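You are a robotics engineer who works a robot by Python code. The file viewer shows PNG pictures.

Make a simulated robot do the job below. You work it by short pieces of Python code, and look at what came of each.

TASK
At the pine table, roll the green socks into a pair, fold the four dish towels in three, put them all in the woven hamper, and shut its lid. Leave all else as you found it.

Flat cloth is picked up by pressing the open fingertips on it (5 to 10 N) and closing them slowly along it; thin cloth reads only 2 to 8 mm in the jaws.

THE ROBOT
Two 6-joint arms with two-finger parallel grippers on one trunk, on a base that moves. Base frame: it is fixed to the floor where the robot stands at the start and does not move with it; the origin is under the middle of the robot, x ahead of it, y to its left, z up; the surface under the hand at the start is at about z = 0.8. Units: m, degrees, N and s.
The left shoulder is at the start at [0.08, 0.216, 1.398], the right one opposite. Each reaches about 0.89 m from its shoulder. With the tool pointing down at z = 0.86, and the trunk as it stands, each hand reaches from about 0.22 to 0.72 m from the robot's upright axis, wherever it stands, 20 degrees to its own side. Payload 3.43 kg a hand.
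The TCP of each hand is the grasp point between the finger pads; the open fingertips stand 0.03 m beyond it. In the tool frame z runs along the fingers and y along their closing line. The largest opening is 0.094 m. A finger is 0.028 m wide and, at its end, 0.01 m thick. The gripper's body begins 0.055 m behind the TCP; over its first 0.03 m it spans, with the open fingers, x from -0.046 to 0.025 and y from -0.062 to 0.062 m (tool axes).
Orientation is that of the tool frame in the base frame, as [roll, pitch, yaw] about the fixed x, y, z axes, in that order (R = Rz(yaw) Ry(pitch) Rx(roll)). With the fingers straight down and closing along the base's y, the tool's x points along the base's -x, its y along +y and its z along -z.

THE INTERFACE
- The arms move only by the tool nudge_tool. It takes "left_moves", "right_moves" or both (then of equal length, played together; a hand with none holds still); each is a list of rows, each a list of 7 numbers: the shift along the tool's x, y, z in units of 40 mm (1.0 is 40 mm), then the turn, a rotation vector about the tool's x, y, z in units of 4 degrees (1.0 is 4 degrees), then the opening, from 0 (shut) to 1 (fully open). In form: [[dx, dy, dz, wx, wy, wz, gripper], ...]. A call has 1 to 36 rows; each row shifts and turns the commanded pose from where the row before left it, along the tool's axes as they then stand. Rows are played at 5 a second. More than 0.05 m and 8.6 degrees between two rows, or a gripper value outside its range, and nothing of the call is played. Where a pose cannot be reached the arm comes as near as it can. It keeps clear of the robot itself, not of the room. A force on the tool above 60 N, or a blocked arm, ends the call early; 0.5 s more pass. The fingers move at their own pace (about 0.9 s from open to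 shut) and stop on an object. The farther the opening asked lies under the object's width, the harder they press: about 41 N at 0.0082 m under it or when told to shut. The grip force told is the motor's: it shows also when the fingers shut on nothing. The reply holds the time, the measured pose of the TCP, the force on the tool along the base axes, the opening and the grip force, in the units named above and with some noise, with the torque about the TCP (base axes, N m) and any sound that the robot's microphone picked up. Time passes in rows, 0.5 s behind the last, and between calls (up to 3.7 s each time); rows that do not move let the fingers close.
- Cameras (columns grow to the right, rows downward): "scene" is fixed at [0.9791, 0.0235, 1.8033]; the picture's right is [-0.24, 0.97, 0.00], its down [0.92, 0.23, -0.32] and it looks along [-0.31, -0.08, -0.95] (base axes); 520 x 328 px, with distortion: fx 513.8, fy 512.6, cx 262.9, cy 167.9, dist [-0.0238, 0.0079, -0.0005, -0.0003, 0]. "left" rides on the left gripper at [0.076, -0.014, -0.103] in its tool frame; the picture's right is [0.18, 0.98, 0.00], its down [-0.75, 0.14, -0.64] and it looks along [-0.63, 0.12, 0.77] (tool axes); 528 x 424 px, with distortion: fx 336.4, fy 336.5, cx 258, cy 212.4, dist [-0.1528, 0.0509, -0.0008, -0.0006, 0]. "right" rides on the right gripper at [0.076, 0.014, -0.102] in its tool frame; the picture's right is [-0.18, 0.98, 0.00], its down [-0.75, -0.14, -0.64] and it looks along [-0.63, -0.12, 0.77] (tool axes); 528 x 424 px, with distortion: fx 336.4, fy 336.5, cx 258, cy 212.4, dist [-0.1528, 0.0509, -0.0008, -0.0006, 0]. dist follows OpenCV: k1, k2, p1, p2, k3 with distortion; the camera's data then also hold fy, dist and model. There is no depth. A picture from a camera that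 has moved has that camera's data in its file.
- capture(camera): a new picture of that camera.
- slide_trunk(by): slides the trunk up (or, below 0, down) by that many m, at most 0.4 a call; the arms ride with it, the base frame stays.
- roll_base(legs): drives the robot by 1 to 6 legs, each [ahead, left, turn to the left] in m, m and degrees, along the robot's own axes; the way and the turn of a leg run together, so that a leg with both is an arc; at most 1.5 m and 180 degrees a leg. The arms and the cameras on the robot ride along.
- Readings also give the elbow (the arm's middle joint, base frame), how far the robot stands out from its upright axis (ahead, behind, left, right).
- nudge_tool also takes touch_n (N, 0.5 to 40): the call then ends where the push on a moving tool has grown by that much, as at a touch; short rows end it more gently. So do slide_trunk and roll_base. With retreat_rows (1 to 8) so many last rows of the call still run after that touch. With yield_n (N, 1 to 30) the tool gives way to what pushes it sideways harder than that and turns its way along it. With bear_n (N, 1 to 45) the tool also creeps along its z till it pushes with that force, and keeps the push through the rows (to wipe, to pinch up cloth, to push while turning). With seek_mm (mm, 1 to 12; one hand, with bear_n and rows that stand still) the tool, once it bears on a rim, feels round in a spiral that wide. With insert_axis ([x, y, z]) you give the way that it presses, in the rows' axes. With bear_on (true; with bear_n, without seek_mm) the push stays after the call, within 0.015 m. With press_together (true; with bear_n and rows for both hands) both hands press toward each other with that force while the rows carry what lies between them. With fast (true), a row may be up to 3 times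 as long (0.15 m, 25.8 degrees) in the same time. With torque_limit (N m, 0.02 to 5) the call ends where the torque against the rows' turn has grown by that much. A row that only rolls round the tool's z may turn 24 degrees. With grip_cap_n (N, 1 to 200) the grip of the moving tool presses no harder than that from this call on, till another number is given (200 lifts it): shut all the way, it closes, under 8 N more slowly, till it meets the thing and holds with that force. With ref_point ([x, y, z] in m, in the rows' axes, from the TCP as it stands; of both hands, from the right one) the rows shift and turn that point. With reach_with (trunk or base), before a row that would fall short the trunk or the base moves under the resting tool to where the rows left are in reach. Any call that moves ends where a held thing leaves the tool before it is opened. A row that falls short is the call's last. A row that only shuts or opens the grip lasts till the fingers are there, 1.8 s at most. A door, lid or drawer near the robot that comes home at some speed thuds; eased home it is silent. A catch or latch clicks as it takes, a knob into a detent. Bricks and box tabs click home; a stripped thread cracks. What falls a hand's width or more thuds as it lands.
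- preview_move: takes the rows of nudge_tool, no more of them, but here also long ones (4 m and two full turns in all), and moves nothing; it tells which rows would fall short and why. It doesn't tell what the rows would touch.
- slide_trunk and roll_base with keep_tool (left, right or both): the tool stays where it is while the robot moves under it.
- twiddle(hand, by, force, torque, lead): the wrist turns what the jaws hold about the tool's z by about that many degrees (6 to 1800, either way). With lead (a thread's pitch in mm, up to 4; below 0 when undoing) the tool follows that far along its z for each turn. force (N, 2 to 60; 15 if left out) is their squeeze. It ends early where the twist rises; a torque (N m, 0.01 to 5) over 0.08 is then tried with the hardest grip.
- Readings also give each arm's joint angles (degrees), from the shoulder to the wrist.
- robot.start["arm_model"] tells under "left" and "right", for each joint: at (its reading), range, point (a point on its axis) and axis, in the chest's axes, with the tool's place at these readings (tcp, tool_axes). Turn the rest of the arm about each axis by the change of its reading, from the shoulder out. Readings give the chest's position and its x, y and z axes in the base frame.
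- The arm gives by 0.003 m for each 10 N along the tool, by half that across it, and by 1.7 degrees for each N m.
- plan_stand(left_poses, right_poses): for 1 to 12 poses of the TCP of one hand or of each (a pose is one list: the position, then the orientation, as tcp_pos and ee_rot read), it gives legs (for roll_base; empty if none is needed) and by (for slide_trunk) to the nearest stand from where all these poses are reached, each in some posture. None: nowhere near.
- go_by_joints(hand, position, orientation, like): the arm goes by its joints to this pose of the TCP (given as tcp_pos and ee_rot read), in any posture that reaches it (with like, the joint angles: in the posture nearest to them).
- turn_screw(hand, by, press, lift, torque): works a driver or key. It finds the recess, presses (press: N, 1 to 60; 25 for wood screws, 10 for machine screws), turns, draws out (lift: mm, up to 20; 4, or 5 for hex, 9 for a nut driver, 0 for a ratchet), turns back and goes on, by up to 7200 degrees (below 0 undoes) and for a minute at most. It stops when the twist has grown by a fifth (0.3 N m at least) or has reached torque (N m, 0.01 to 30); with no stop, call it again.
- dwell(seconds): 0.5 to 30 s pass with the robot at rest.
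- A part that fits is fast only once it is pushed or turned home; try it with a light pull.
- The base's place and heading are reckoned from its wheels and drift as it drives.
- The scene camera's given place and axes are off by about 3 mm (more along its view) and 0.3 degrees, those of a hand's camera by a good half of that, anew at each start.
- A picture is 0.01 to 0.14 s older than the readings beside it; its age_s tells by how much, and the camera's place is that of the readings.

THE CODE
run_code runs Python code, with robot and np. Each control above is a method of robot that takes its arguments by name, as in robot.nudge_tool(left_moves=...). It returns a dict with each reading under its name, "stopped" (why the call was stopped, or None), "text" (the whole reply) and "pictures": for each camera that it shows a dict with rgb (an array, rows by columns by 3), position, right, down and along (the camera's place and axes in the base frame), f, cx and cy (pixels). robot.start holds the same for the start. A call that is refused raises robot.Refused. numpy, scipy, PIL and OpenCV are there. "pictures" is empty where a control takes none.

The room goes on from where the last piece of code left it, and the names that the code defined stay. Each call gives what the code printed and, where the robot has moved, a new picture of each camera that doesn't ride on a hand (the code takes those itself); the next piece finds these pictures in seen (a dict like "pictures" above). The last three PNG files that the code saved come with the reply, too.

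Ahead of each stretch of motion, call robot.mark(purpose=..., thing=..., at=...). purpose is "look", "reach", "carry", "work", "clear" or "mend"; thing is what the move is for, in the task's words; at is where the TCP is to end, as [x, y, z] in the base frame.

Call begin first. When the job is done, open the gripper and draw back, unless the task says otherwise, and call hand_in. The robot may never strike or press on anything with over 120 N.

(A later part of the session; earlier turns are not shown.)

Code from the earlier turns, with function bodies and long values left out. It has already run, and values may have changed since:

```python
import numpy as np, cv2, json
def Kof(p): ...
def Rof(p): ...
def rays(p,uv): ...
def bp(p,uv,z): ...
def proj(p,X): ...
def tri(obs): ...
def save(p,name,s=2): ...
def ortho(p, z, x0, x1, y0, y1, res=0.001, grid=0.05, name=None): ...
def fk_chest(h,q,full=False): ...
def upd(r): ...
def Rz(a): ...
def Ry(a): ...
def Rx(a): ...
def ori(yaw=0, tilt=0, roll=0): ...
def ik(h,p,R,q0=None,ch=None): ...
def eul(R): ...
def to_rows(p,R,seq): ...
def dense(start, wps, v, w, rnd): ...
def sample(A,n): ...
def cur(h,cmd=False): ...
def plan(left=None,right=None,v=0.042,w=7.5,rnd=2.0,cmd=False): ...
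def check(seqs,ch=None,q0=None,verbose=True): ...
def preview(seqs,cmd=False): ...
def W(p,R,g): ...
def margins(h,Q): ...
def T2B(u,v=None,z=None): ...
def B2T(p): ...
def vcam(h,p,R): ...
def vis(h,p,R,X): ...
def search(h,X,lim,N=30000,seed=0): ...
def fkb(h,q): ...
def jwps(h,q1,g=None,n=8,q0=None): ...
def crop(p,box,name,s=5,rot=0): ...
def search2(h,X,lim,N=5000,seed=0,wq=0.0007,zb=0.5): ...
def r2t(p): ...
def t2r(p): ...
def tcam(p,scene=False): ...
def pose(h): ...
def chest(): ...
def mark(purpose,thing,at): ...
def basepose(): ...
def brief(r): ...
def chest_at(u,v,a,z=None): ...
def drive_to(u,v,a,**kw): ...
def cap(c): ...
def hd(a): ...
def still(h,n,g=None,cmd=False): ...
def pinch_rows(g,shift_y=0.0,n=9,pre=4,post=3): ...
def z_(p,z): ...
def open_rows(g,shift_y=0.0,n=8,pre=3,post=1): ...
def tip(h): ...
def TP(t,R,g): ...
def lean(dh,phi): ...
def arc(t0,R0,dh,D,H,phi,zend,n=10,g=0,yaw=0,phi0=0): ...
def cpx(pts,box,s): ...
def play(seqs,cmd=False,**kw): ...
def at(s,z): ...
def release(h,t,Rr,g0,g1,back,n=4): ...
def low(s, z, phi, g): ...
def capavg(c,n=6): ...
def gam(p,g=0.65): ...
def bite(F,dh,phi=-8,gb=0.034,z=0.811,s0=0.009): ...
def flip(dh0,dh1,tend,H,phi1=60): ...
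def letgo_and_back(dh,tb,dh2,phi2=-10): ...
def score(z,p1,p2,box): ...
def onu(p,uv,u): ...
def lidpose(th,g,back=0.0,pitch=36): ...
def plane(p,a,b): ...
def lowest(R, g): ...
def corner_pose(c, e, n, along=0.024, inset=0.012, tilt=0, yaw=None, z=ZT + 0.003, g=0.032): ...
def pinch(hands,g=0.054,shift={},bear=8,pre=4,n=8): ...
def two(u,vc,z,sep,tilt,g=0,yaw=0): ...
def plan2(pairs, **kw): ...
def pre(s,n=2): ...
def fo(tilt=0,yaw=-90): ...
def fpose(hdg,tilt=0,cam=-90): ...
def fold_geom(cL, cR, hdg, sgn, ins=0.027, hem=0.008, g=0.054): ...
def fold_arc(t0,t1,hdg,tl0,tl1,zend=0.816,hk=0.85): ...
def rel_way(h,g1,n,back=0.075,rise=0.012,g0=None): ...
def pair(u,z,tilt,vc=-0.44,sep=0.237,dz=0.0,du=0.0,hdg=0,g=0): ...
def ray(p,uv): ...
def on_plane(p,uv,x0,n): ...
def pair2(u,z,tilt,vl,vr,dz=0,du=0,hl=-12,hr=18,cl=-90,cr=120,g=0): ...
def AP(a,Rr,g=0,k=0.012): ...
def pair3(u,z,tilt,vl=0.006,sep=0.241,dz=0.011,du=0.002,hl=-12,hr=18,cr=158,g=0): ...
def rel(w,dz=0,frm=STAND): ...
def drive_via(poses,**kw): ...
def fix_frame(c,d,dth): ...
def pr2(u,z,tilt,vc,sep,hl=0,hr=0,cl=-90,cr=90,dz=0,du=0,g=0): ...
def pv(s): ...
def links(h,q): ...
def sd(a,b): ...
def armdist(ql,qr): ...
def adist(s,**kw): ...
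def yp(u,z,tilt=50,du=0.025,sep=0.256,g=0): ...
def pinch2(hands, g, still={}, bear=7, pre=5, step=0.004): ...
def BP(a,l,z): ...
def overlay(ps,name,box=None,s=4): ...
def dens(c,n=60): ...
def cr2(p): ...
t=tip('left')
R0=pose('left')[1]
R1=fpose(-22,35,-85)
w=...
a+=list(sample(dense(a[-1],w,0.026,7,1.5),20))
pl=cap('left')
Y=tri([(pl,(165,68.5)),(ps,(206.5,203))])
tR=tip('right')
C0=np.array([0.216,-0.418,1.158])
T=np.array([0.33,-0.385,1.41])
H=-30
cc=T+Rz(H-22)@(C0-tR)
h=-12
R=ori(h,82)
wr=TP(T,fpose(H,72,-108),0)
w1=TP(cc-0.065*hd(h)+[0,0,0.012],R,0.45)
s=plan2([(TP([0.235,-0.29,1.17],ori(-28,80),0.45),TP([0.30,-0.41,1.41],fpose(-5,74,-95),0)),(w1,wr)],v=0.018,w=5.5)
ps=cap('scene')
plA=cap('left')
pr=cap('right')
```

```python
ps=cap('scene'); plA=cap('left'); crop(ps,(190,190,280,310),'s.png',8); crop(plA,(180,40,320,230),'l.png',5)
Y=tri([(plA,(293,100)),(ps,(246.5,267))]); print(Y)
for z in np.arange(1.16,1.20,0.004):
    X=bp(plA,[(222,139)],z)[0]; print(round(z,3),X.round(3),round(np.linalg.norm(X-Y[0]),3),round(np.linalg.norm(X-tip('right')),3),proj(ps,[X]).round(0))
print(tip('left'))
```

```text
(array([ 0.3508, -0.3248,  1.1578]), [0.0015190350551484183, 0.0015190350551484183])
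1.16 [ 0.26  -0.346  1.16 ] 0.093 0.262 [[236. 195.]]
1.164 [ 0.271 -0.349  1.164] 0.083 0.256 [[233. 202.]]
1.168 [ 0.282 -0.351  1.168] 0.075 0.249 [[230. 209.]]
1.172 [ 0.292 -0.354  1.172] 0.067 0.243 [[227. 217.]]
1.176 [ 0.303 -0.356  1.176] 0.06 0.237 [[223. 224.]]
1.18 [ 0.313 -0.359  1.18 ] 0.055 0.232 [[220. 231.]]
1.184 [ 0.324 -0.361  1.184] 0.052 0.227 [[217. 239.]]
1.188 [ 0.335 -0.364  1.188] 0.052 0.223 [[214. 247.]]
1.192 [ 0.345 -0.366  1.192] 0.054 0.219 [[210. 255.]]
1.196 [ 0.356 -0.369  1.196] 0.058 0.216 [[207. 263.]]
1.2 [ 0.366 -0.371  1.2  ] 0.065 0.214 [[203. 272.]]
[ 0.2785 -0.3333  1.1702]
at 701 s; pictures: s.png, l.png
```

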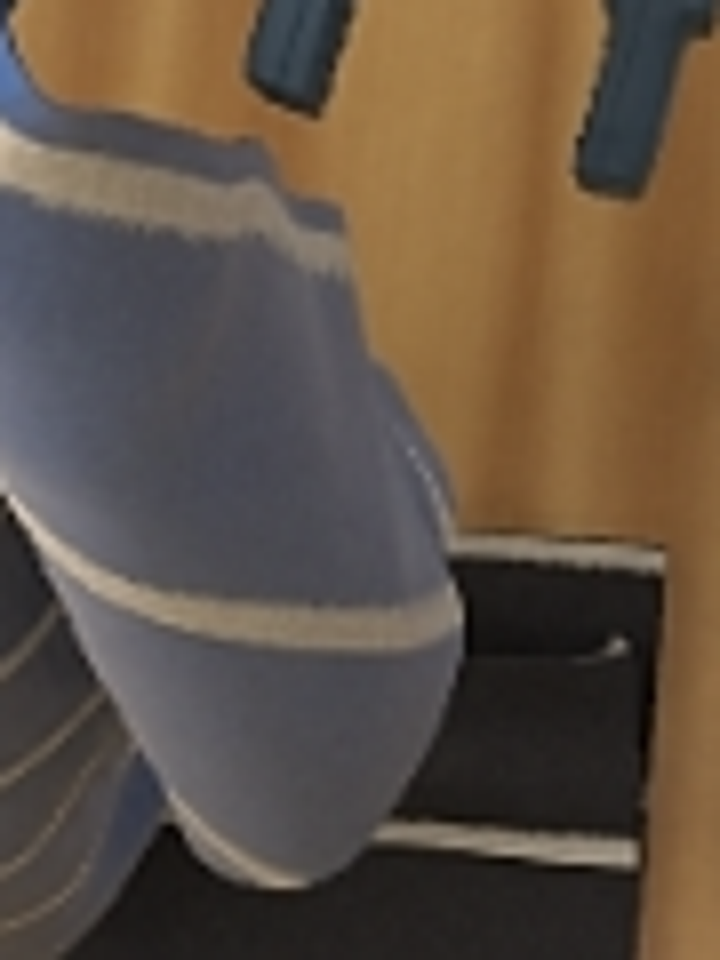

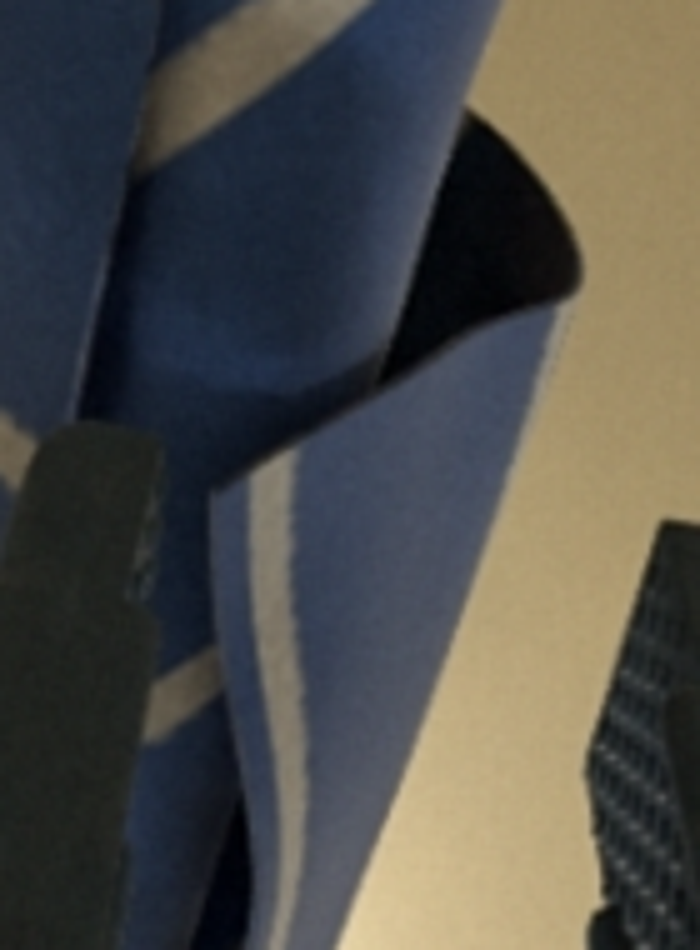

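```python
tR=tip('right'); C0=np.array([0.294,-0.354,1.173])
for H,tl,cm,T,h in [(-50,72,-108,[0.39,-0.41,1.39],10),(-50,85,-100,[0.39,-0.42,1.40],10),(-55,80,-100,[0.37,-0.44,1.38],5),(-45,72,-90,[0.40,-0.40,1.38],8),(-55,60,-100,[0.39,-0.42,1.38],8)]:
    cc=np.array(T)+Rz(H+30)@(C0-tR); R=ori(h,85); c2=cc+[0,0,0.010]
    wr=TP(T,fpose(H,tl,cm),0); w1=TP(c2-0.04*R[:,2],R,0.45); w2=TP(c2+0.025*R[:,2],R,0.45)
    s=plan2([(w1,wr),(w2,wr)],v=0.016,w=5); print(H,tl,cm,T,h,cc.round(3)); check(s); print(adist(s))
```

```text
-50 72 -108 [0.39, -0.41, 1.39] 10 [ 0.367 -0.369  1.153]
left 11 rows; worst err 0.0000 at 5 qmin [-33.   4.   0.  64. -81. -58.  48.] qmax [-26.  29.   0. 104. -51. -39.  82.] end [-28.  29.   0.  64. -81. -52.  82.]
right 11 rows; worst err 0.0000 at 1 qmin [-37.  45.   0.  58. -65. -83. 141.] qmax [-36.  60.   0.  93. -51. -82. 166.] end [-36.  60.   0.  58. -65. -83. 166.]
[0.149, 0.145, 0.146, 0.151, 0.16, 0.171, 0.174, 0.176, 0.177, 0.177, 0.177]
-50 85 -100 [0.39, -0.42, 1.4] 10 [ 0.367 -0.379  1.163]
left 11 rows; worst err 0.0000 at 1 qmin [-34.   4.   0.  64. -81. -59.  48.] qmax [-26.  30.   0. 104. -51. -39.  81.] end [-28.  30.   0.  64. -81. -53.  81.]
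right 11 rows; worst err 0.0000 at 1 qmin [-37.  45.   0.  59. -78. -81. 140.] qmax [-36.  55.   0.  93. -51. -76. 163.] end [-36.  55.   0.  59. -78. -76. 163.]
[0.148, 0.141, 0.136, 0.135, 0.137, 0.142, 0.145, 0.147, 0.148, 0.148, 0.147]
-55 80 -100 [0.37, -0.44, 1.38] 5 [ 0.351 -0.397  1.143]
left 11 rows; worst err 0.0000 at 1 qmin [-35.   3.   0.  64. -81. -55.  48.] qmax [-26.  28.   0. 104. -51. -38.  83.] end [-30.  28.   0.  64. -81. -50.  83.]
right 11 rows; worst err 0.0000 at 1 qmin [-37.  45.   0.  62. -75. -82. 140.] qmax [-35.  54.   0.  94. -51. -81. 162.] end [-35.  54.   0.  62. -75. -82. 162.]
[0.148, 0.143, 0.14, 0.14, 0.143, 0.149, 0.153, 0.154, 0.155, 0.155, 0.155]
-45 72 -90 [0.4, -0.4, 1.38] 8 [ 0.373 -0.361  1.143]
left 11 rows; worst err 0.0000 at 1 qmin [-31.   3.   0.  64. -81. -54.  48.] qmax [-26.  28.   0. 104. -51. -38.  83.] end [-26.  28.   0.  64. -81. -49.  83.]
right 11 rows; worst err 0.0000 at 2 qmin [-37.  45.   0.  60. -63. -82. 139.] qmax [-36.  58.   0.  93. -50. -79. 146.] end [-36.  58.   0.  60. -63. -79. 146.]
[0.15, 0.149, 0.151, 0.156, 0.164, 0.173, 0.177, 0.179, 0.18, 0.18, 0.18]
-55 60 -100 [0.39, -0.42, 1.38] 8 [ 0.371 -0.377  1.143]
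left 11 rows; worst err 0.0000 at 1 qmin [-33.   4.   0.  61. -83. -55.  48.] qmax [-26.  30.   0. 104. -51. -39.  84.] end [-27.  30.   0.  61. -83. -50.  84.]
right 11 rows; worst err 0.0000 at 1 qmin [-37.  46.   0.  49. -57. -91. 140.] qmax [-34.  67.   0.  93. -50. -83. 160.] end [-34.  67.   0.  49. -57. -91. 160.]
[0.15, 0.151, 0.156, 0.167, 0.187, 0.21, 0.219, 0.219, 0.219, 0.218, 0.218]
at 701 s; pictures: none, as the robot has not moved
```

```python
H=-50; T=np.array([0.39,-0.415,1.39]); cc=T+Rz(H+30)@(C0-tR); h=12; R=ori(h,85)
wr=TP(T,fpose(H,78,-100),0); w1=TP(cc+[0,0,0.008]-0.055*R[:,2],R,0.42)
s=plan2([(w1,wr)],v=0.014,w=4.5); check(s); print(adist(s))
mark('reach','blue dish towel: second hem corner',w1[0])
r=play(s)
r=upd(robot.dwell(seconds=1.5))
ps=cap('scene'); plA=cap('left')
save(ps,'s.png',2); save(gam(plA,0.75),'l.png',2); print(cc,proj(plA,[cc]))
```

```text
left 7 rows; worst err 0.0000 at 6 qmin [-36.   3.   0.  75. -80. -63.  48.] qmax [-26.  23.   0. 104. -51. -39.  79.] end [-36.  23.   0.  75. -80. -63.  79.]
right 7 rows; worst err 0.0000 at 2 qmin [-37.  45.   0.  59. -71. -82. 140.] qmax [-36.  57.   0.  93. -51. -79. 160.] end [-36.  57.   0.  59. -71. -79. 160.]
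[0.148, 0.141, 0.138, 0.139, 0.144, 0.151, 0.155]
t 703.9 stopped: None
  left [ 0.2844 -0.3915  1.1677] z [ 0.97  0.21 -0.09] y [-0.21  0.98 -0.  ] F [-0.  -3.4 -1.3] gap 0.0389 gf 0.2 q [-36, 23, 0, 75, -80, -63, 79]
  right [ 0.372  -0.3935  1.3958] z [ 0.63 -0.75 -0.21] y [-0.   -0.27  0.96] F [-0.1 -0.8 -2.4] gap 0.002 gf 40.5 q [-36, 57, 0, 59, -71, -79, 160]
  base [ -0.362  -0.241 -14.2  ] chest z 1.4983
  | stops so far: 1
[ 0.3669 -0.3741  1.1529] [[259.6015  94.9403]]
at 707 s; pictures: scene, s.png, l.png
```

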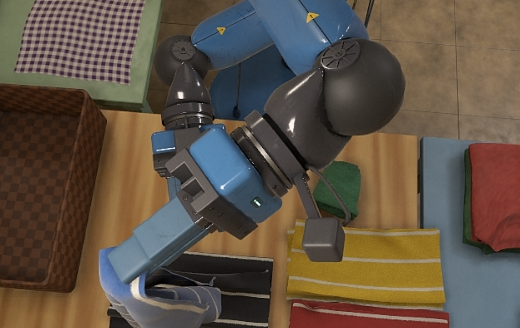

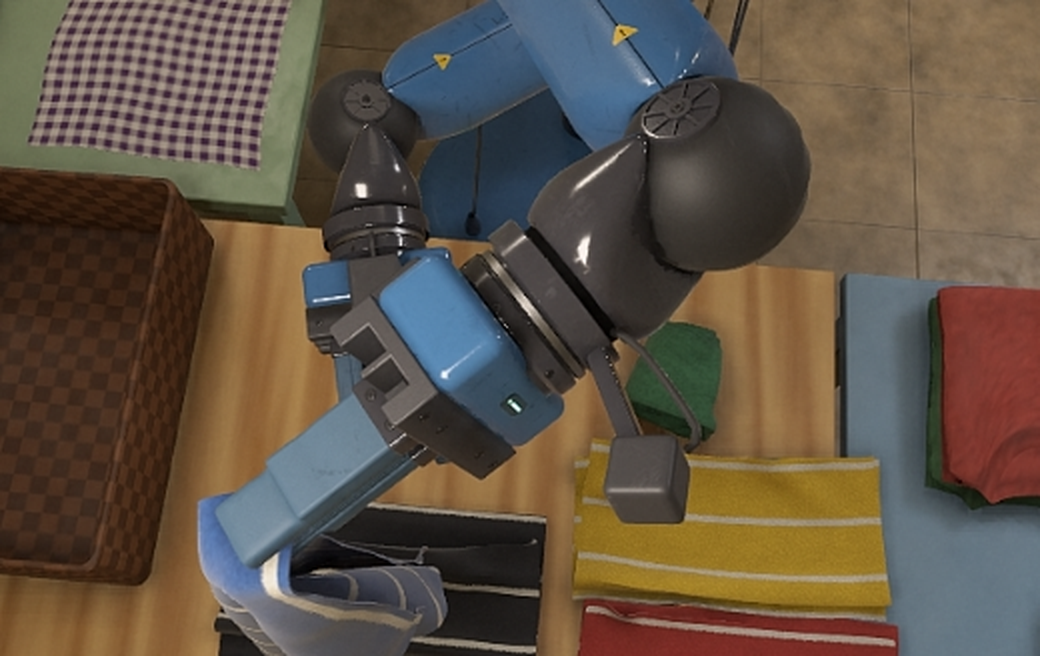

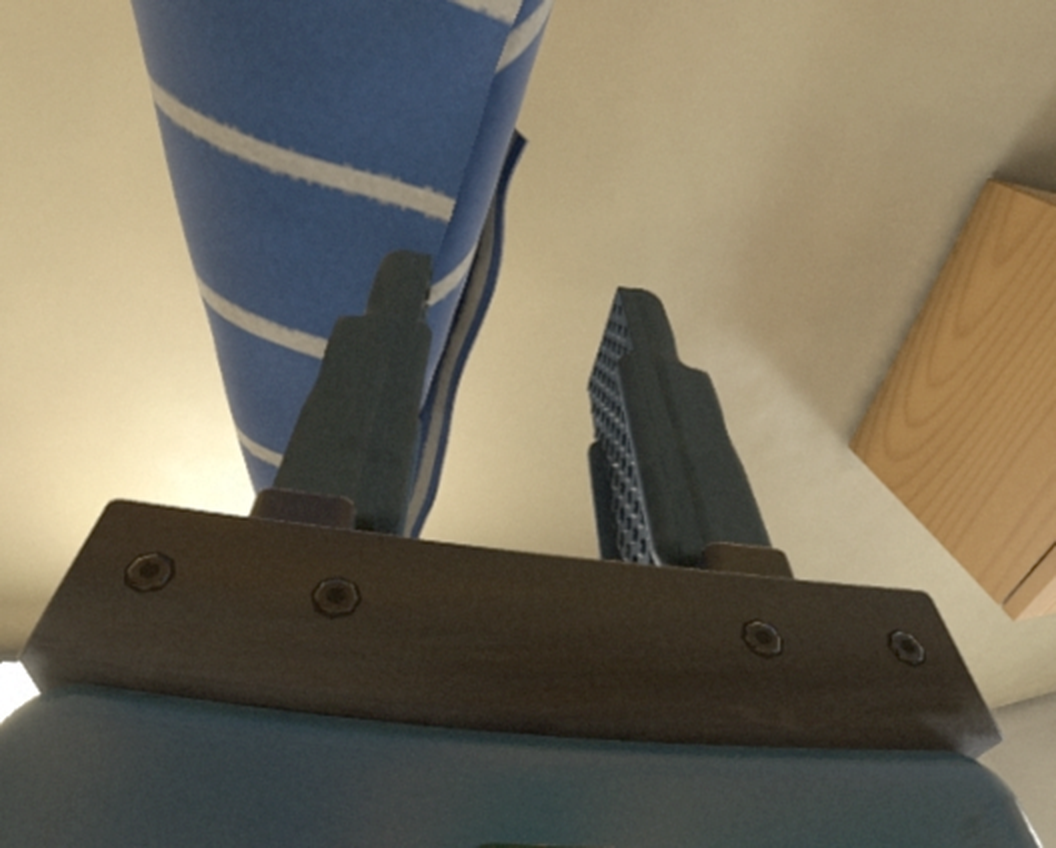

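```python
ps=capavg('scene'); plA=cap('left'); crop(gam(ps,0.75),(130,250,240,328),'s.png',9); crop(gam(plA,0.7),(200,0,300,200),'l.png',5)
print(tri([(plA,(263,70)),(ps,(211,307.5))]))
```

```text
(array([ 0.4031, -0.3636,  1.146 ]), [0.000869464470559616, 0.0008694644705595044])
at 708 s; pictures: s.png, l.png
```

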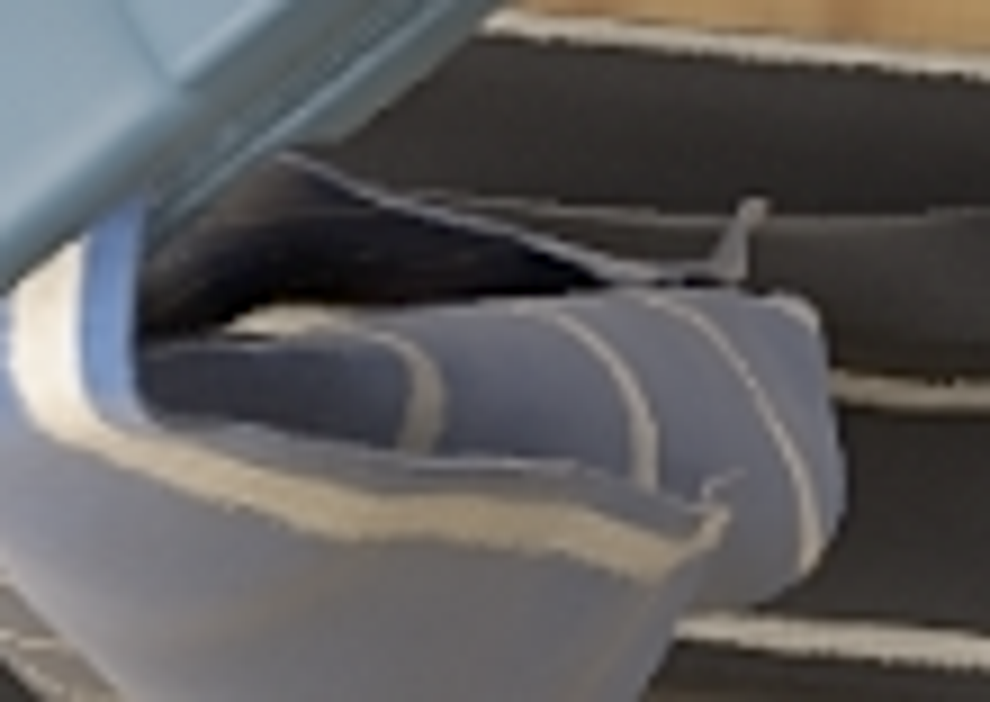

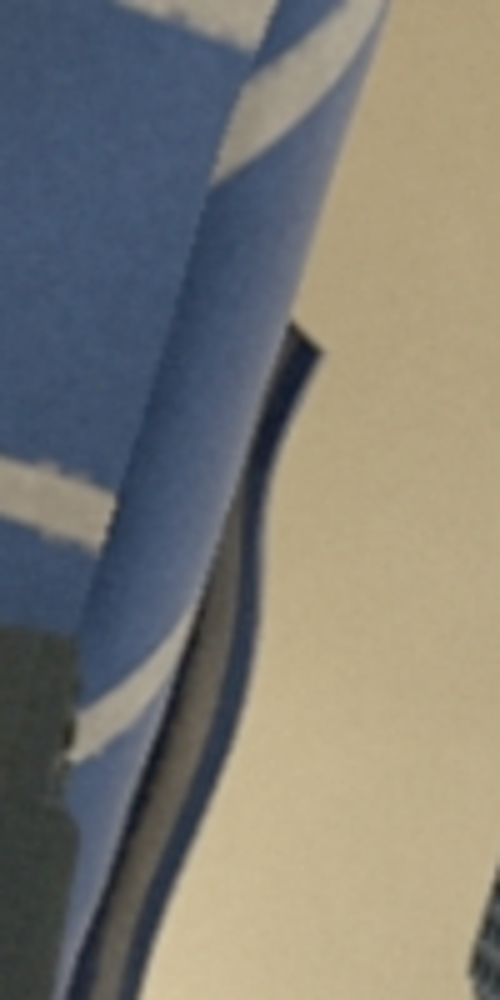

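```python
print(tri([(plA,(264.5,70)),(ps,(212.2,302.2))]))
c=np.array([0.399,-0.362,1.147]); h=-25; R=ori(h,82); c2=c+0.004*hd(h+90)-0.010*R[:,0]
w0=TP([0.325,-0.335,1.163],ori(-8,84),0.38); w1=TP(c2-0.028*R[:,2],R,0.34)
s=plan(left=[w0,w1],v=0.016,w=5.5,rnd=1.5); check(s); print(min(adist(s)))
mark('reach','blue dish towel: second hem corner',w1[0])
r=play(s)
ps=cap('scene'); plB=cap('left')
crop(gam(ps,0.75),(130,230,280,328),'s.png',7); save(gam(plB,0.75),'l.png',2); print(proj(plB,[c]))
```

```text
(array([ 0.3967, -0.3637,  1.1446]), [0.0015775984402605005, 0.0015775984402603385])
left 9 rows; worst err 0.0000 at 3 qmin [-35.  10.   0.  77. -79. -61.   3.] qmax [-12.  22.   0.  94.  -3. -21.  77.] end [-12.  14.   0.  89.  -3. -21.   3.]
0.158
t 710.7 stopped: None
  left [ 0.3493 -0.3352  1.166 ] z [ 0.9  -0.42 -0.14] y [ 0.42  0.91 -0.  ] F [ 0.9 -3.6 -2.8] gap 0.0331 gf 0.0 q [-12, 14, 0, 89, -4, -22, 4]
  right [ 0.3721 -0.3933  1.3959] z [ 0.63 -0.75 -0.21] y [-0.   -0.27  0.96] F [ 0.3 -0.5 -2.1] gap 0.002 gf 41.2 q [-36, 57, 0, 59, -71, -79, 160]
  base [ -0.362  -0.241 -14.2  ] chest z 1.4983
  | stops so far: 1
[[255.009  105.7795]]
at 711 s; pictures: scene, s.png, l.png
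```

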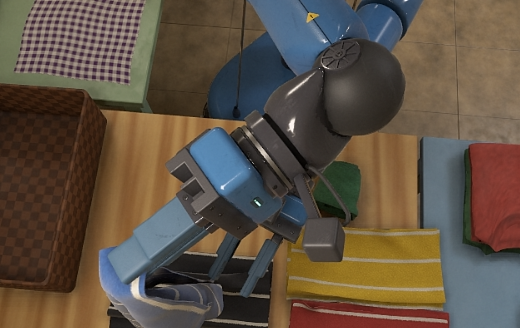

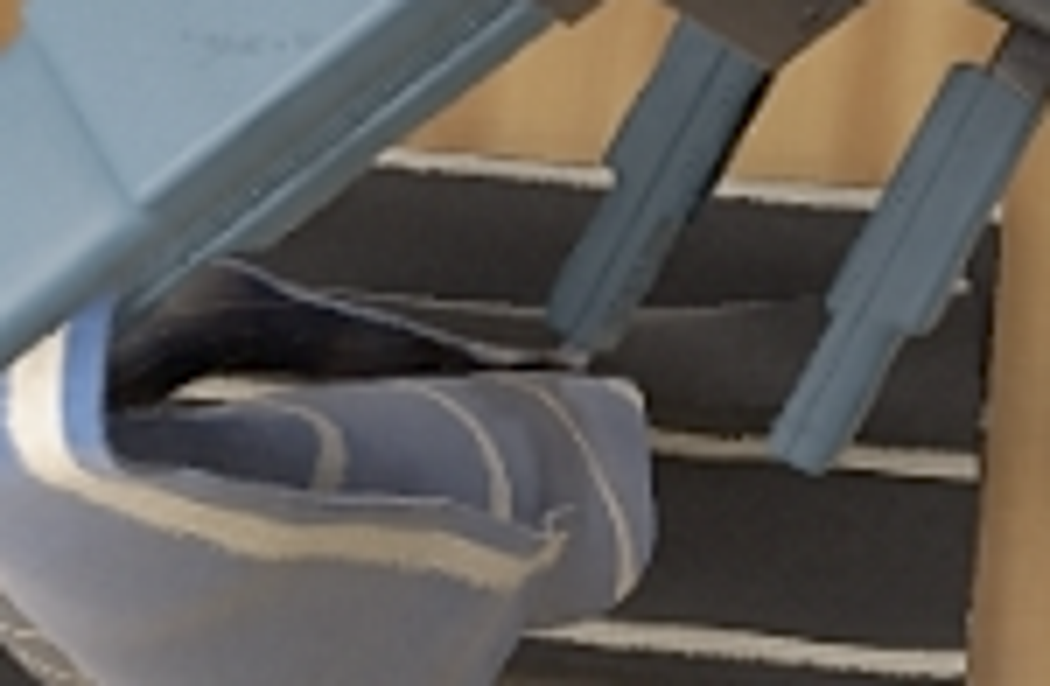

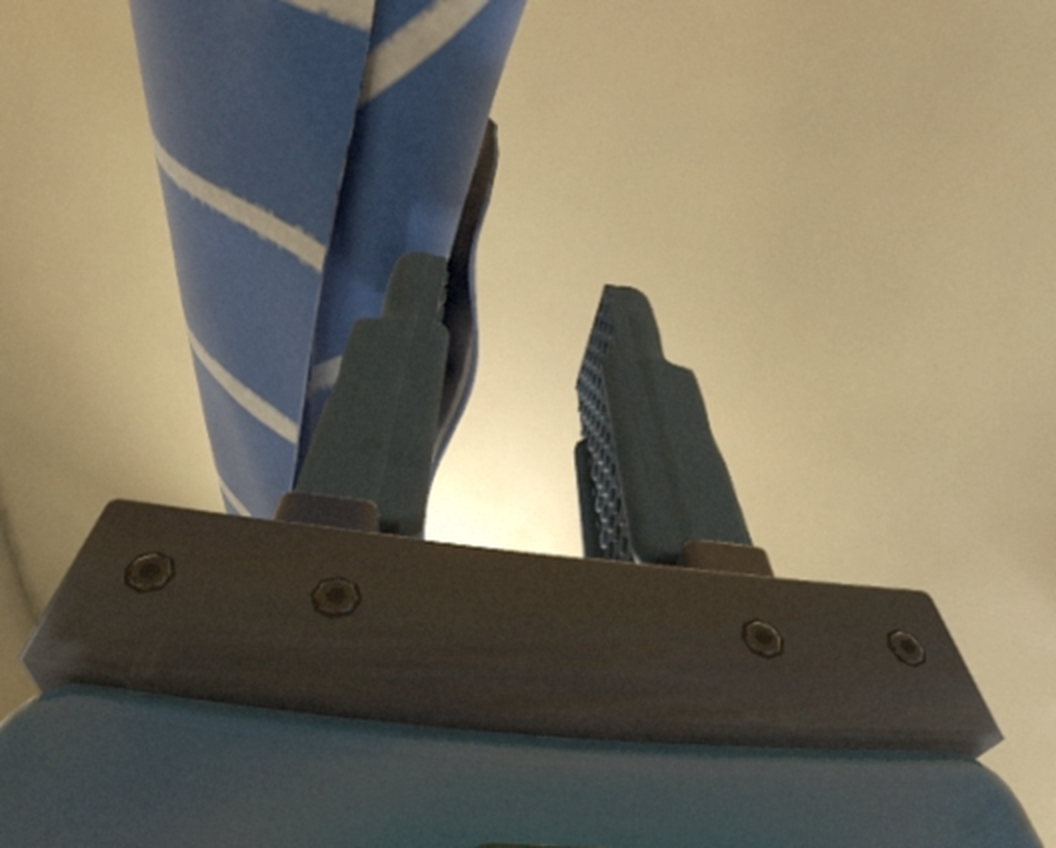

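```python
ps=capavg('scene'); plB=cap('left'); crop(gam(plB,0.7),(200,30,290,200),'l.png',6)
for q in [(249,82),(248,62)]:
    print(q,tri([(plB,q),(ps,(211.7,302.6))]),tri([(plB,q),(plA,(264.5,70))]))
print(tri([(plB,(239,122)),(plA,(252,100))]),tri([(plB,(239,175)),(plA,(251,135))]))
R=pose('left')[1]; t=tip('left')
for X in [tri([(plB,(249,82)),(plA,(264.5,70))])[0]]: print(R.T@(X-t))
```

```text
(249, 82) (array([ 0.3959, -0.3648,  1.1356]), [0.0011883627227163472, 0.001188362722716463]) (array([ 0.3951, -0.3661,  1.14  ]), [0.0042423203206573105, 0.004242320320657531])
(248, 62) (array([ 0.3951, -0.3661,  1.1264]), [0.0016770033611047822, 0.0016770033611047009]) (array([ 0.39  , -0.3671,  1.1346]), [0.008538144348287322, 0.008538144348286997])
(array([ 0.3995, -0.3697,  1.1619]), [0.003930147129106731, 0.003930147129106669]) (array([ 0.4017, -0.3652,  1.1902]), [0.001828038681178045, 0.001828038681177903])
[ 0.0183 -0.0087  0.0276]
at 711 s; pictures: l.png
```

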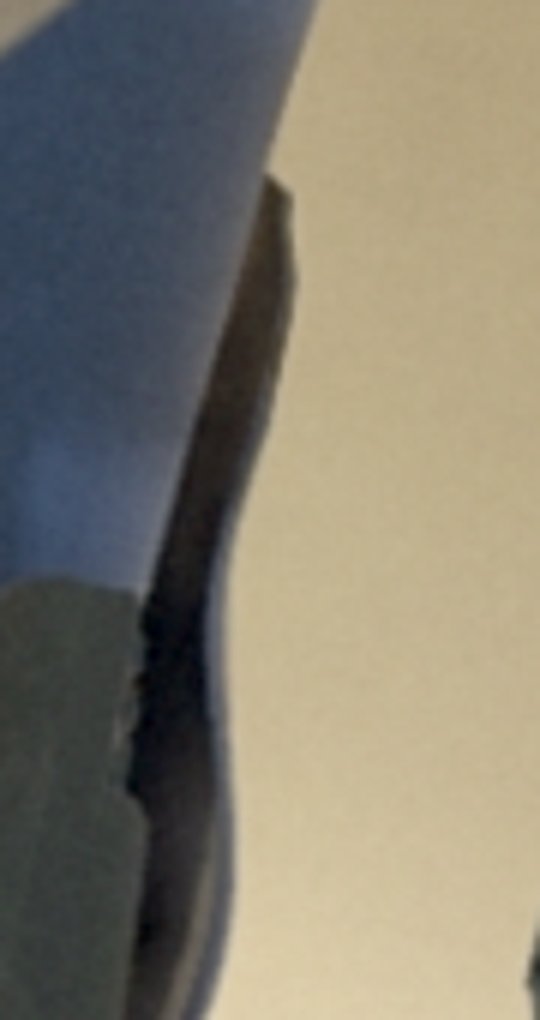

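```python
print(tri([(plB,(245,95)),(plA,(264.5,70))]),tri([(plB,(245,95)),(ps,(211.7,302.6))]))
h=-31; R=ori(h,84); g=0.032; f=hd(h); n=hd(h+90)
Hm=np.array([0.4017,-0.3652,1.19]); Cc=np.array([0.3965,-0.3645,1.1435])
lat=Hm@n-0.0045+g/2
def Q(dep,la,z): return TP(f*dep+n*la+[0,0,z],R,g/0.094)
w=[Q(Hm@f-0.022,lat,1.198),Q(Hm@f-0.005,lat,1.197),Q(Hm@f+0.018,lat-0.001,1.194)]
s=plan(left=w,v=0.011,w=4,rnd=0.8); check(s); print(min(adist(s)))
mark('reach','blue dish towel: second hem corner',w[-1][0])
r=play(s)
ps=cap('scene'); pl=cap('left')
crop(gam(ps,0.75),(130,230,280,328),'s.png',7); save(gam(pl,0.7),'l.png',2)
```

```text
(array([ 0.3941, -0.3663,  1.143 ]), [0.001035722822177319, 0.0010357228221775623]) (array([ 0.3959, -0.3648,  1.142 ]), [0.001991674387828378, 0.001991674387828388])
left 8 rows; worst err 0.0000 at 1 qmin [-11.  15.   0.  81.   1. -25. -22.] qmax [ -8.  23.   0.  90.  23. -21.  -1.] end [ -9.  23.   0.  81.  23. -21. -22.]
0.193
t 712.8 stopped: None
  left [ 0.397  -0.3499  1.1969] z [ 0.85 -0.51 -0.11] y [0.51 0.86 0.  ] F [ 1.2 -2.4 -2. ] gap 0.0331 gf 0.0 q [-9, 23, 0, 81, 22, -21, -22]
  right [ 0.3723 -0.3935  1.3958] z [ 0.63 -0.75 -0.21] y [-0.   -0.27  0.96] F [ 0.4 -0.6 -1.9] gap 0.002 gf 41.2 q [-36, 57, 0, 59, -71, -79, 160]
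  base [ -0.362  -0.241 -14.2  ] chest z 1.4983
  | stops so far: 1
at 713 s; pictures: scene, s.png, l.png
```

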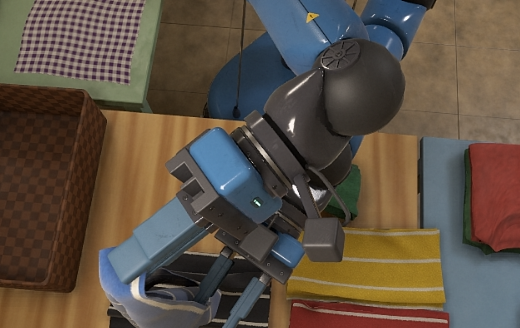

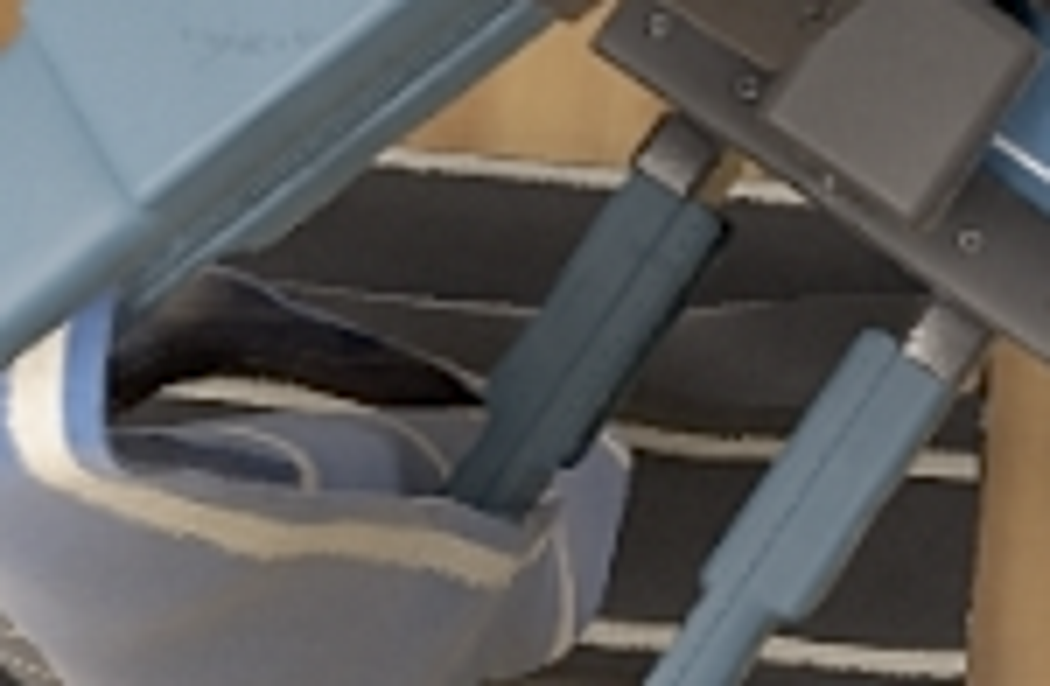

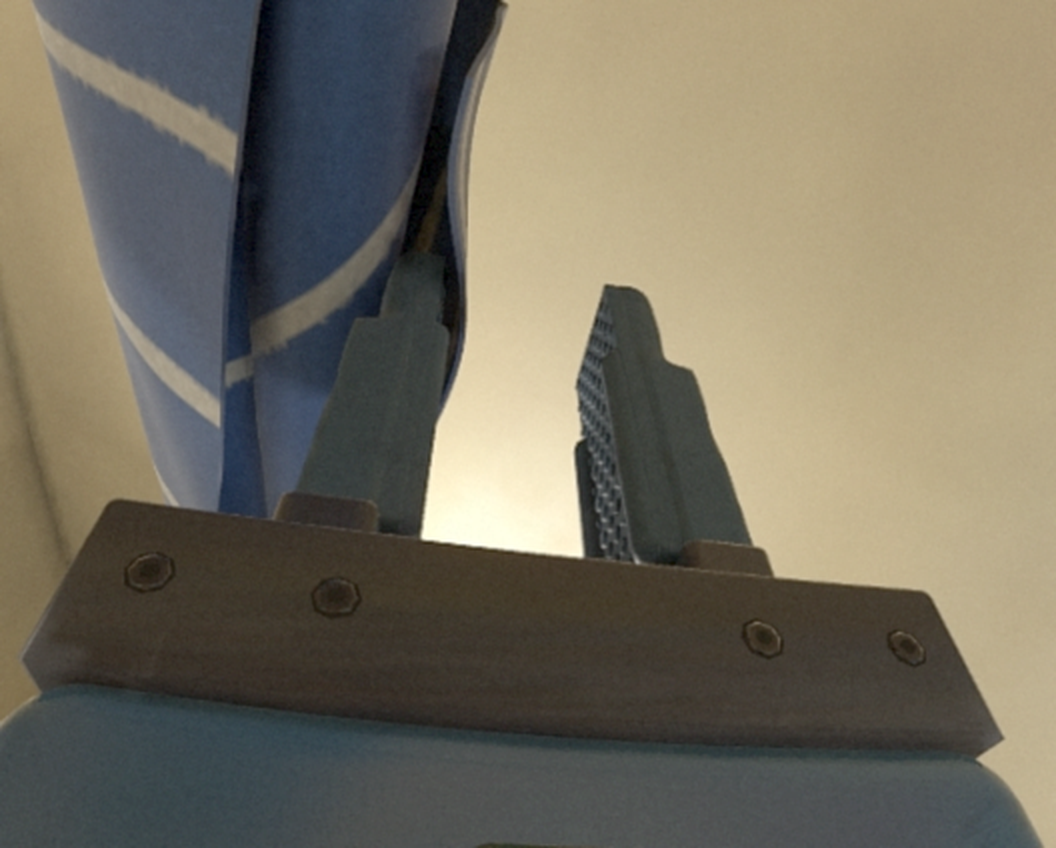

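```python
import inspect
save(cap('left'),'l.png',2); save(cap('right'),'r.png',2); save(cap('scene'),'s.png',2)
```

```text
at 713 s; pictures: l.png, r.png, s.png
```

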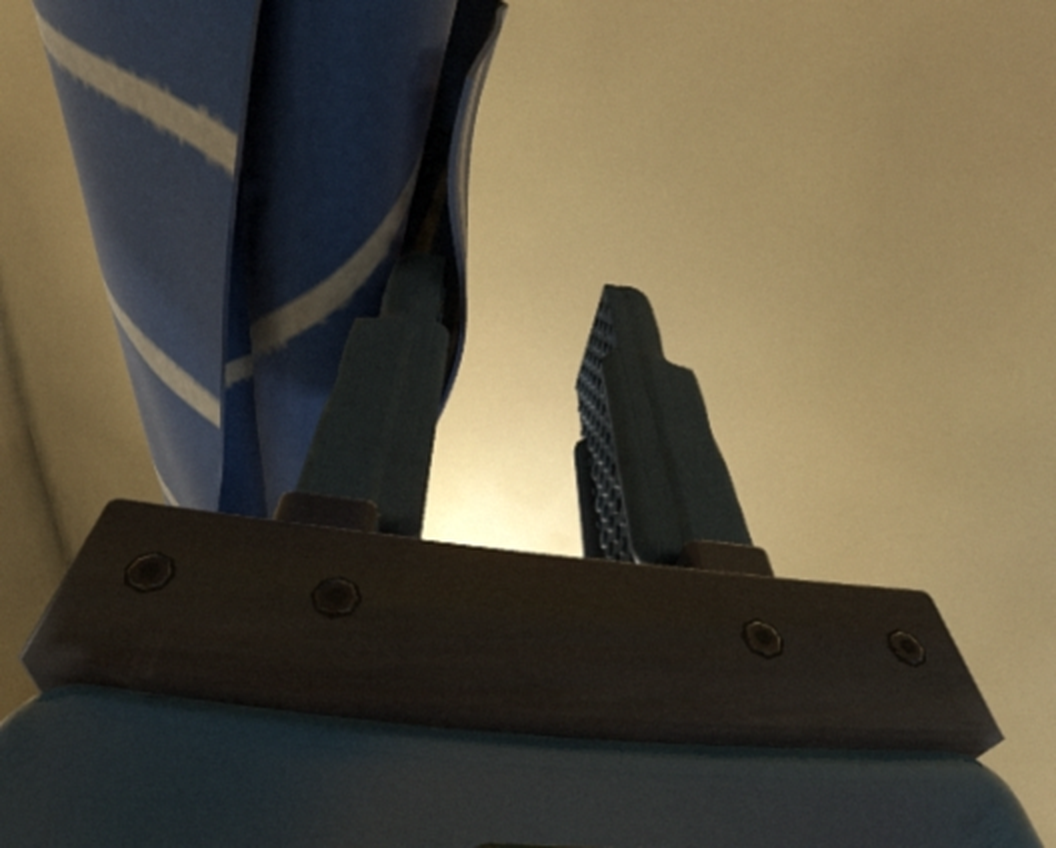

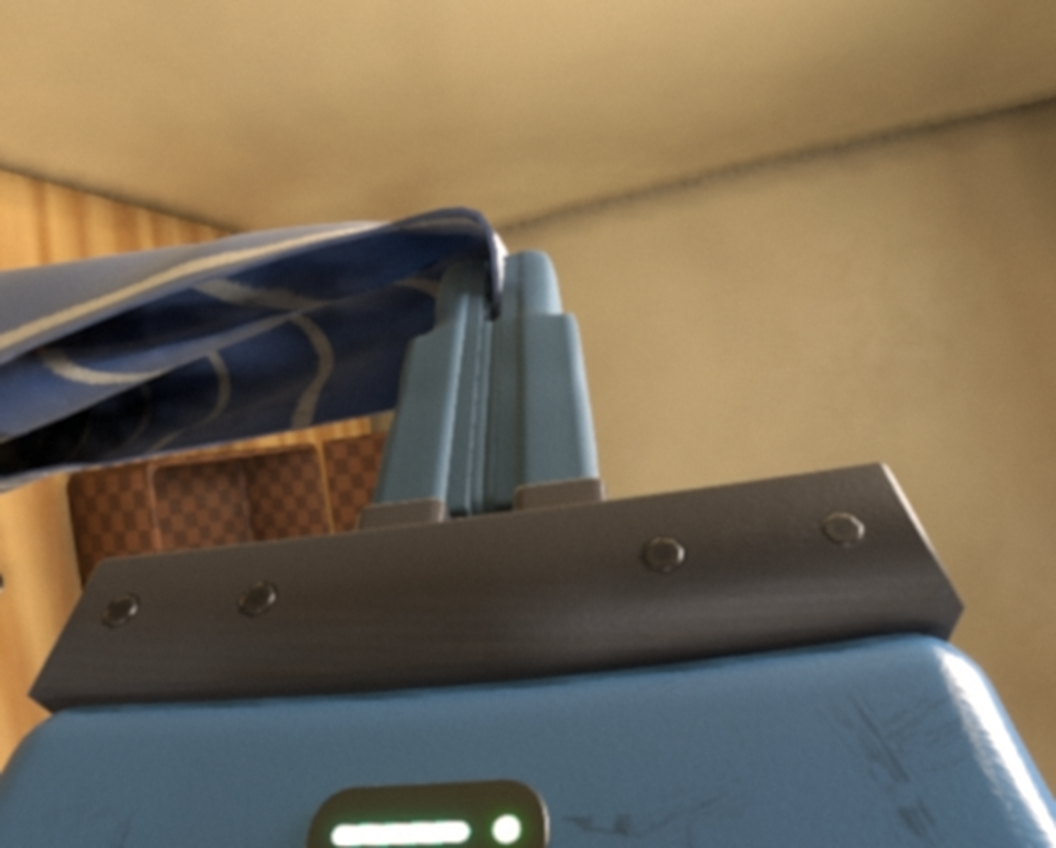

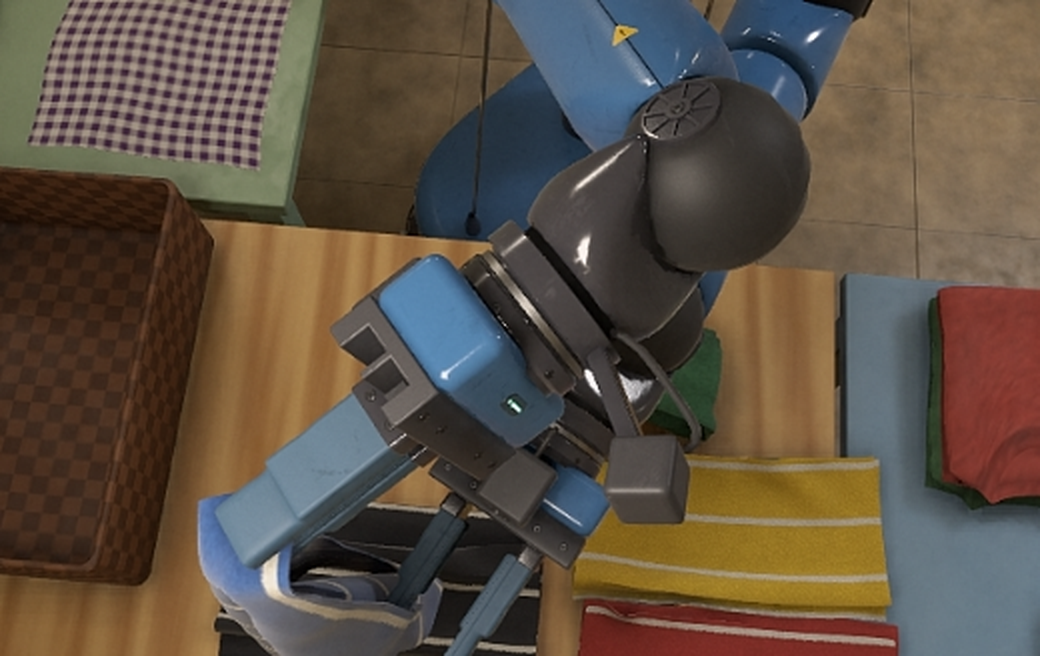

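```python
print(tip('left'), tip('left')@f, tip('left')@n, lat, Cc@f, Cc@n, g, R[:,2])
wp=[Q(Cc@f+0.027, lat-0.001, 1.155)]
s=plan(left=wp,v=0.008,rnd=1.5)
print(adist(s), pv(s))
mark('reach','blue dish towel',wp[-1][0])
r=play(s)
save(cap('left'),'l.png',2); crop(cap('scene'),(80,220,320,328),'s.png',5)
```

```text
[ 0.4226 -0.3651  1.1937] 0.5502812714170764 -0.09533565152038224 -0.09464670352504269 0.5275982130331023 -0.10822488440408347 0.032 [ 0.8525 -0.5122 -0.1045]
[0.2, 0.205, 0.211, 0.216, 0.221, 0.224, 0.226] every row is in reach
t 715.2 stopped: None
  left [ 0.4007 -0.3516  1.158 ] z [ 0.85 -0.52 -0.11] y [0.52 0.85 0.  ] F [ 0.7 -2.5 -1.8] gap 0.0331 gf 0.0 q [-8, 23, 0, 73, 34, -15, -34]
  right [ 0.3721 -0.3933  1.3959] z [ 0.63 -0.75 -0.21] y [-0.   -0.27  0.96] F [ 0.4 -0.6 -2. ] gap 0.002 gf 41.2 q [-36, 57, 0, 59, -71, -79, 160]
  base [ -0.362  -0.241 -14.2  ] chest z 1.4983
  | stops so far: 1
at 715 s; pictures: scene, l.png, s.png
```

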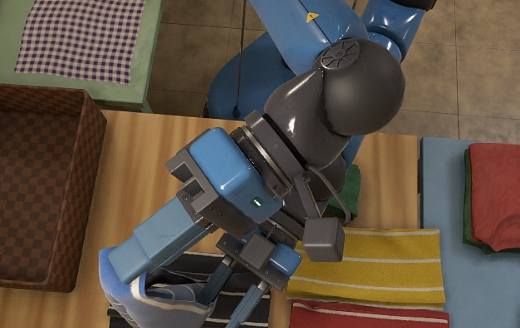

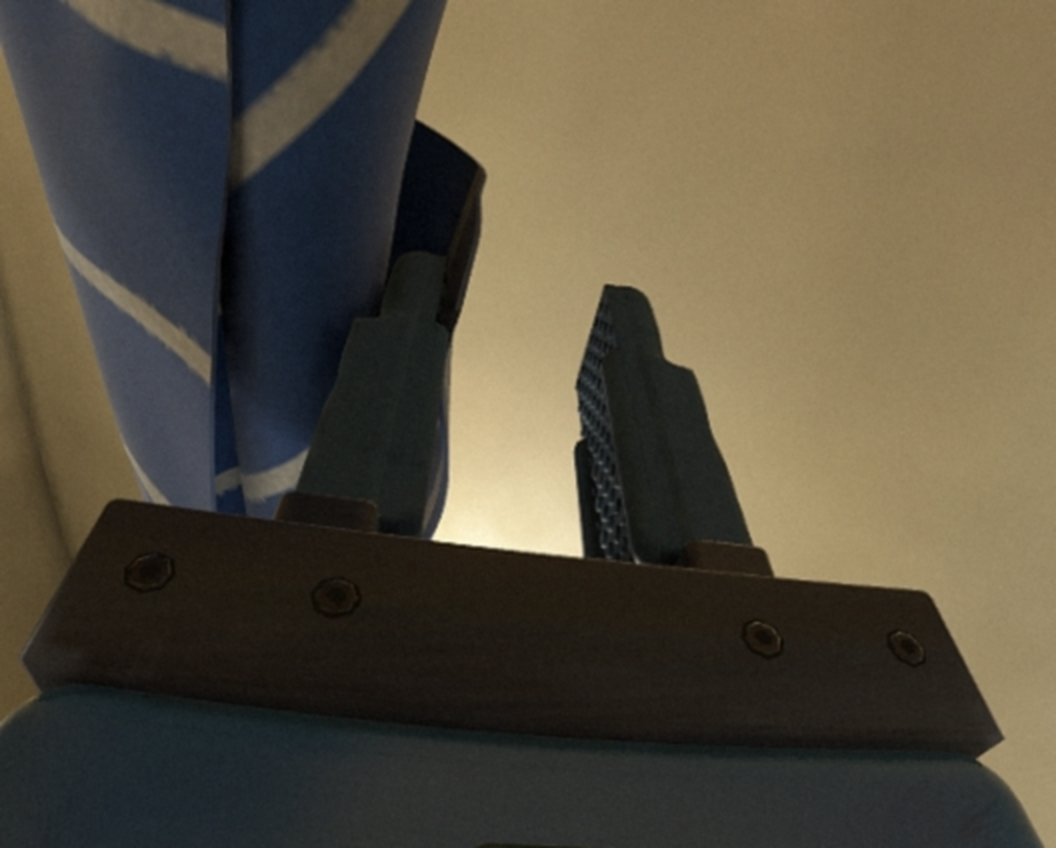

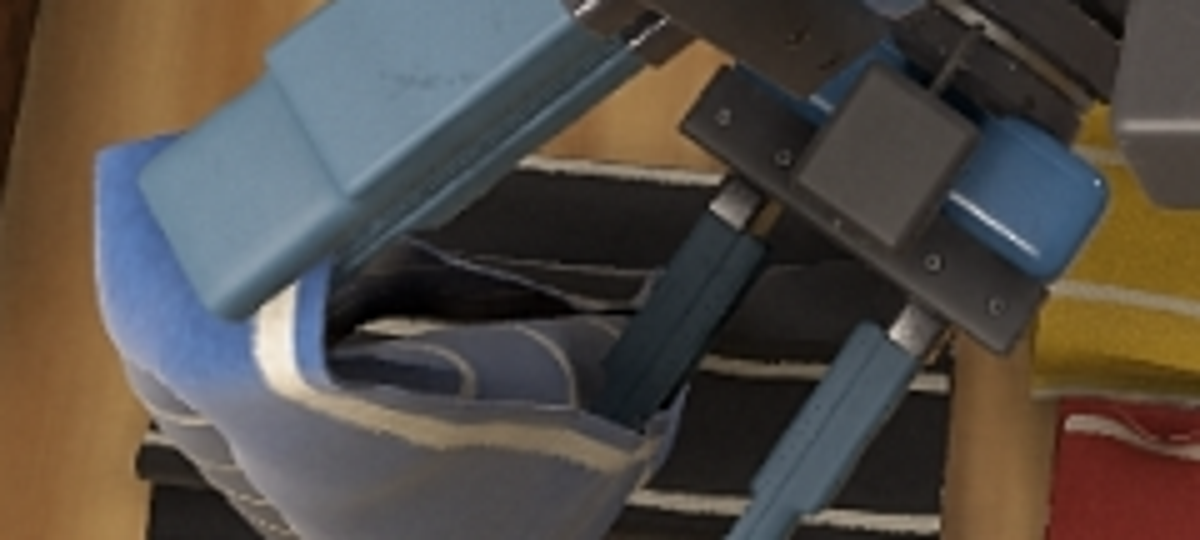

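```python
pl=capavg('left',4)
crop(gam(pl,0.55),(160,30,330,230),'l.png',5)
p,Rl=pose('left')
def in_tool(pl,px,y):
    d=ray(pl,*px) if ray.__code__.co_argcount==3 else ray(pl,px)
    if isinstance(d,tuple): d=d[1]
    o=Rl.T@(pl['position']-p); dd=Rl.T@d
    return (o+dd*(y-o[1])/dd[1]).round(4), o.round(4), dd.round(3)
print(in_tool(pl,(242,86),-0.0155))
```

```text
(array([ 0.1001, -0.0155, -0.1728]), array([ 0.0758, -0.0143, -0.1028]), array([-0.327,  0.016,  0.945]))
at 715 s; pictures: l.png
```

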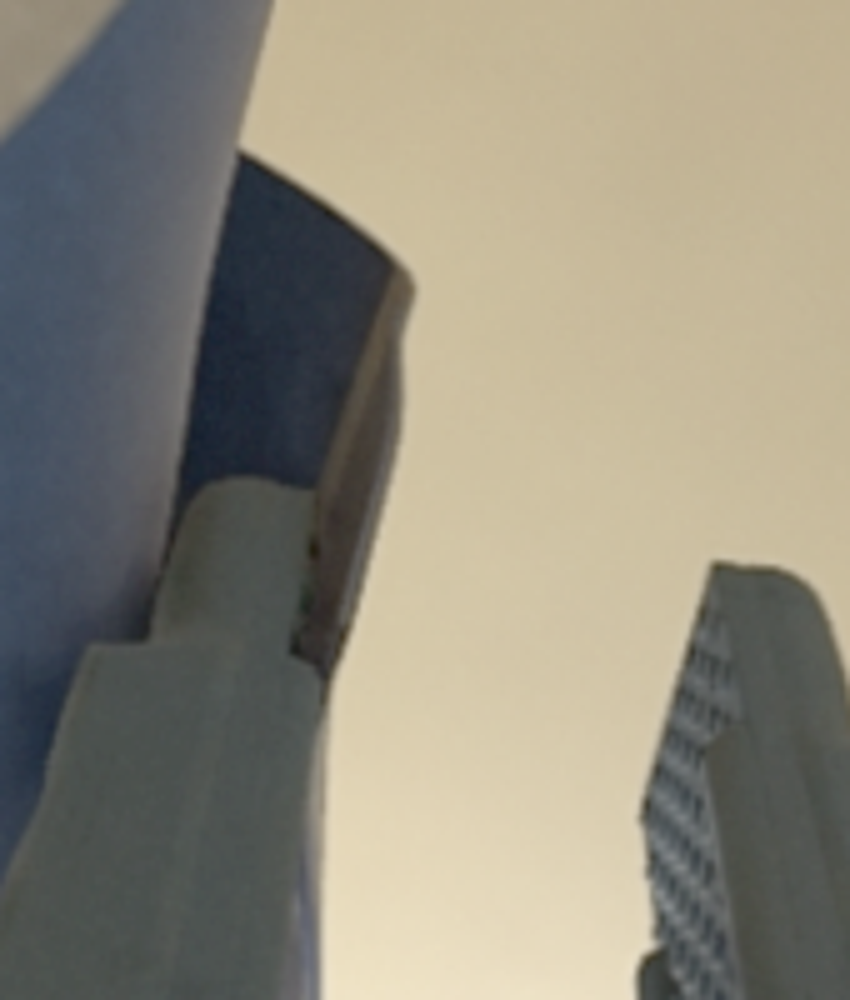

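```python
d=Rl.T@ray(pl,(220,161)); o=Rl.T@(pl['position']-p)
for x in (0.01,0.014,0.02): print((o+d*(x-o[0])/d[0]).round(4))
t0=tip('left'); seq=[]
for k in range(1,6):
    gg=0.033+(0.012-0.033)*k/5
    seq.append(TP(t0+f*0.003*k/5-n*0.008*k/5+[0,0,-0.002*k/5],R,gg/0.094))
seq+=[TP(t0+f*0.003-n*0.010+[0,0,-0.002],R,0)]*5
r=play({'left':seq})
pl=capavg('left',3); save(gam(pl,0.6),'l.png',2); crop(cap('scene'),(80,220,320,328),'s.png',5)
```

```text
[ 0.01   -0.016   0.0035]
[ 0.014  -0.0159 -0.003 ]
[ 0.02   -0.0157 -0.0127]
t 717.3 stopped: None
  left [ 0.3978 -0.3624  1.1562] z [ 0.85 -0.51 -0.1 ] y [ 0.51  0.86 -0.  ] F [ 1.4 -0.4 -2.7] gap 0.002 gf 41.0 q [-10, 24, 0, 72, 30, -13, -30]
  right [ 0.3721 -0.3933  1.3959] z [ 0.63 -0.75 -0.21] y [-0.   -0.27  0.96] F [ 0.5 -0.7 -2. ] gap 0.002 gf 41.1 q [-36, 57, 0, 59, -71, -79, 160]
  base [ -0.362  -0.241 -14.2  ] chest z 1.4983
  | stops so far: 1
at 717 s; pictures: scene, l.png, s.png
```

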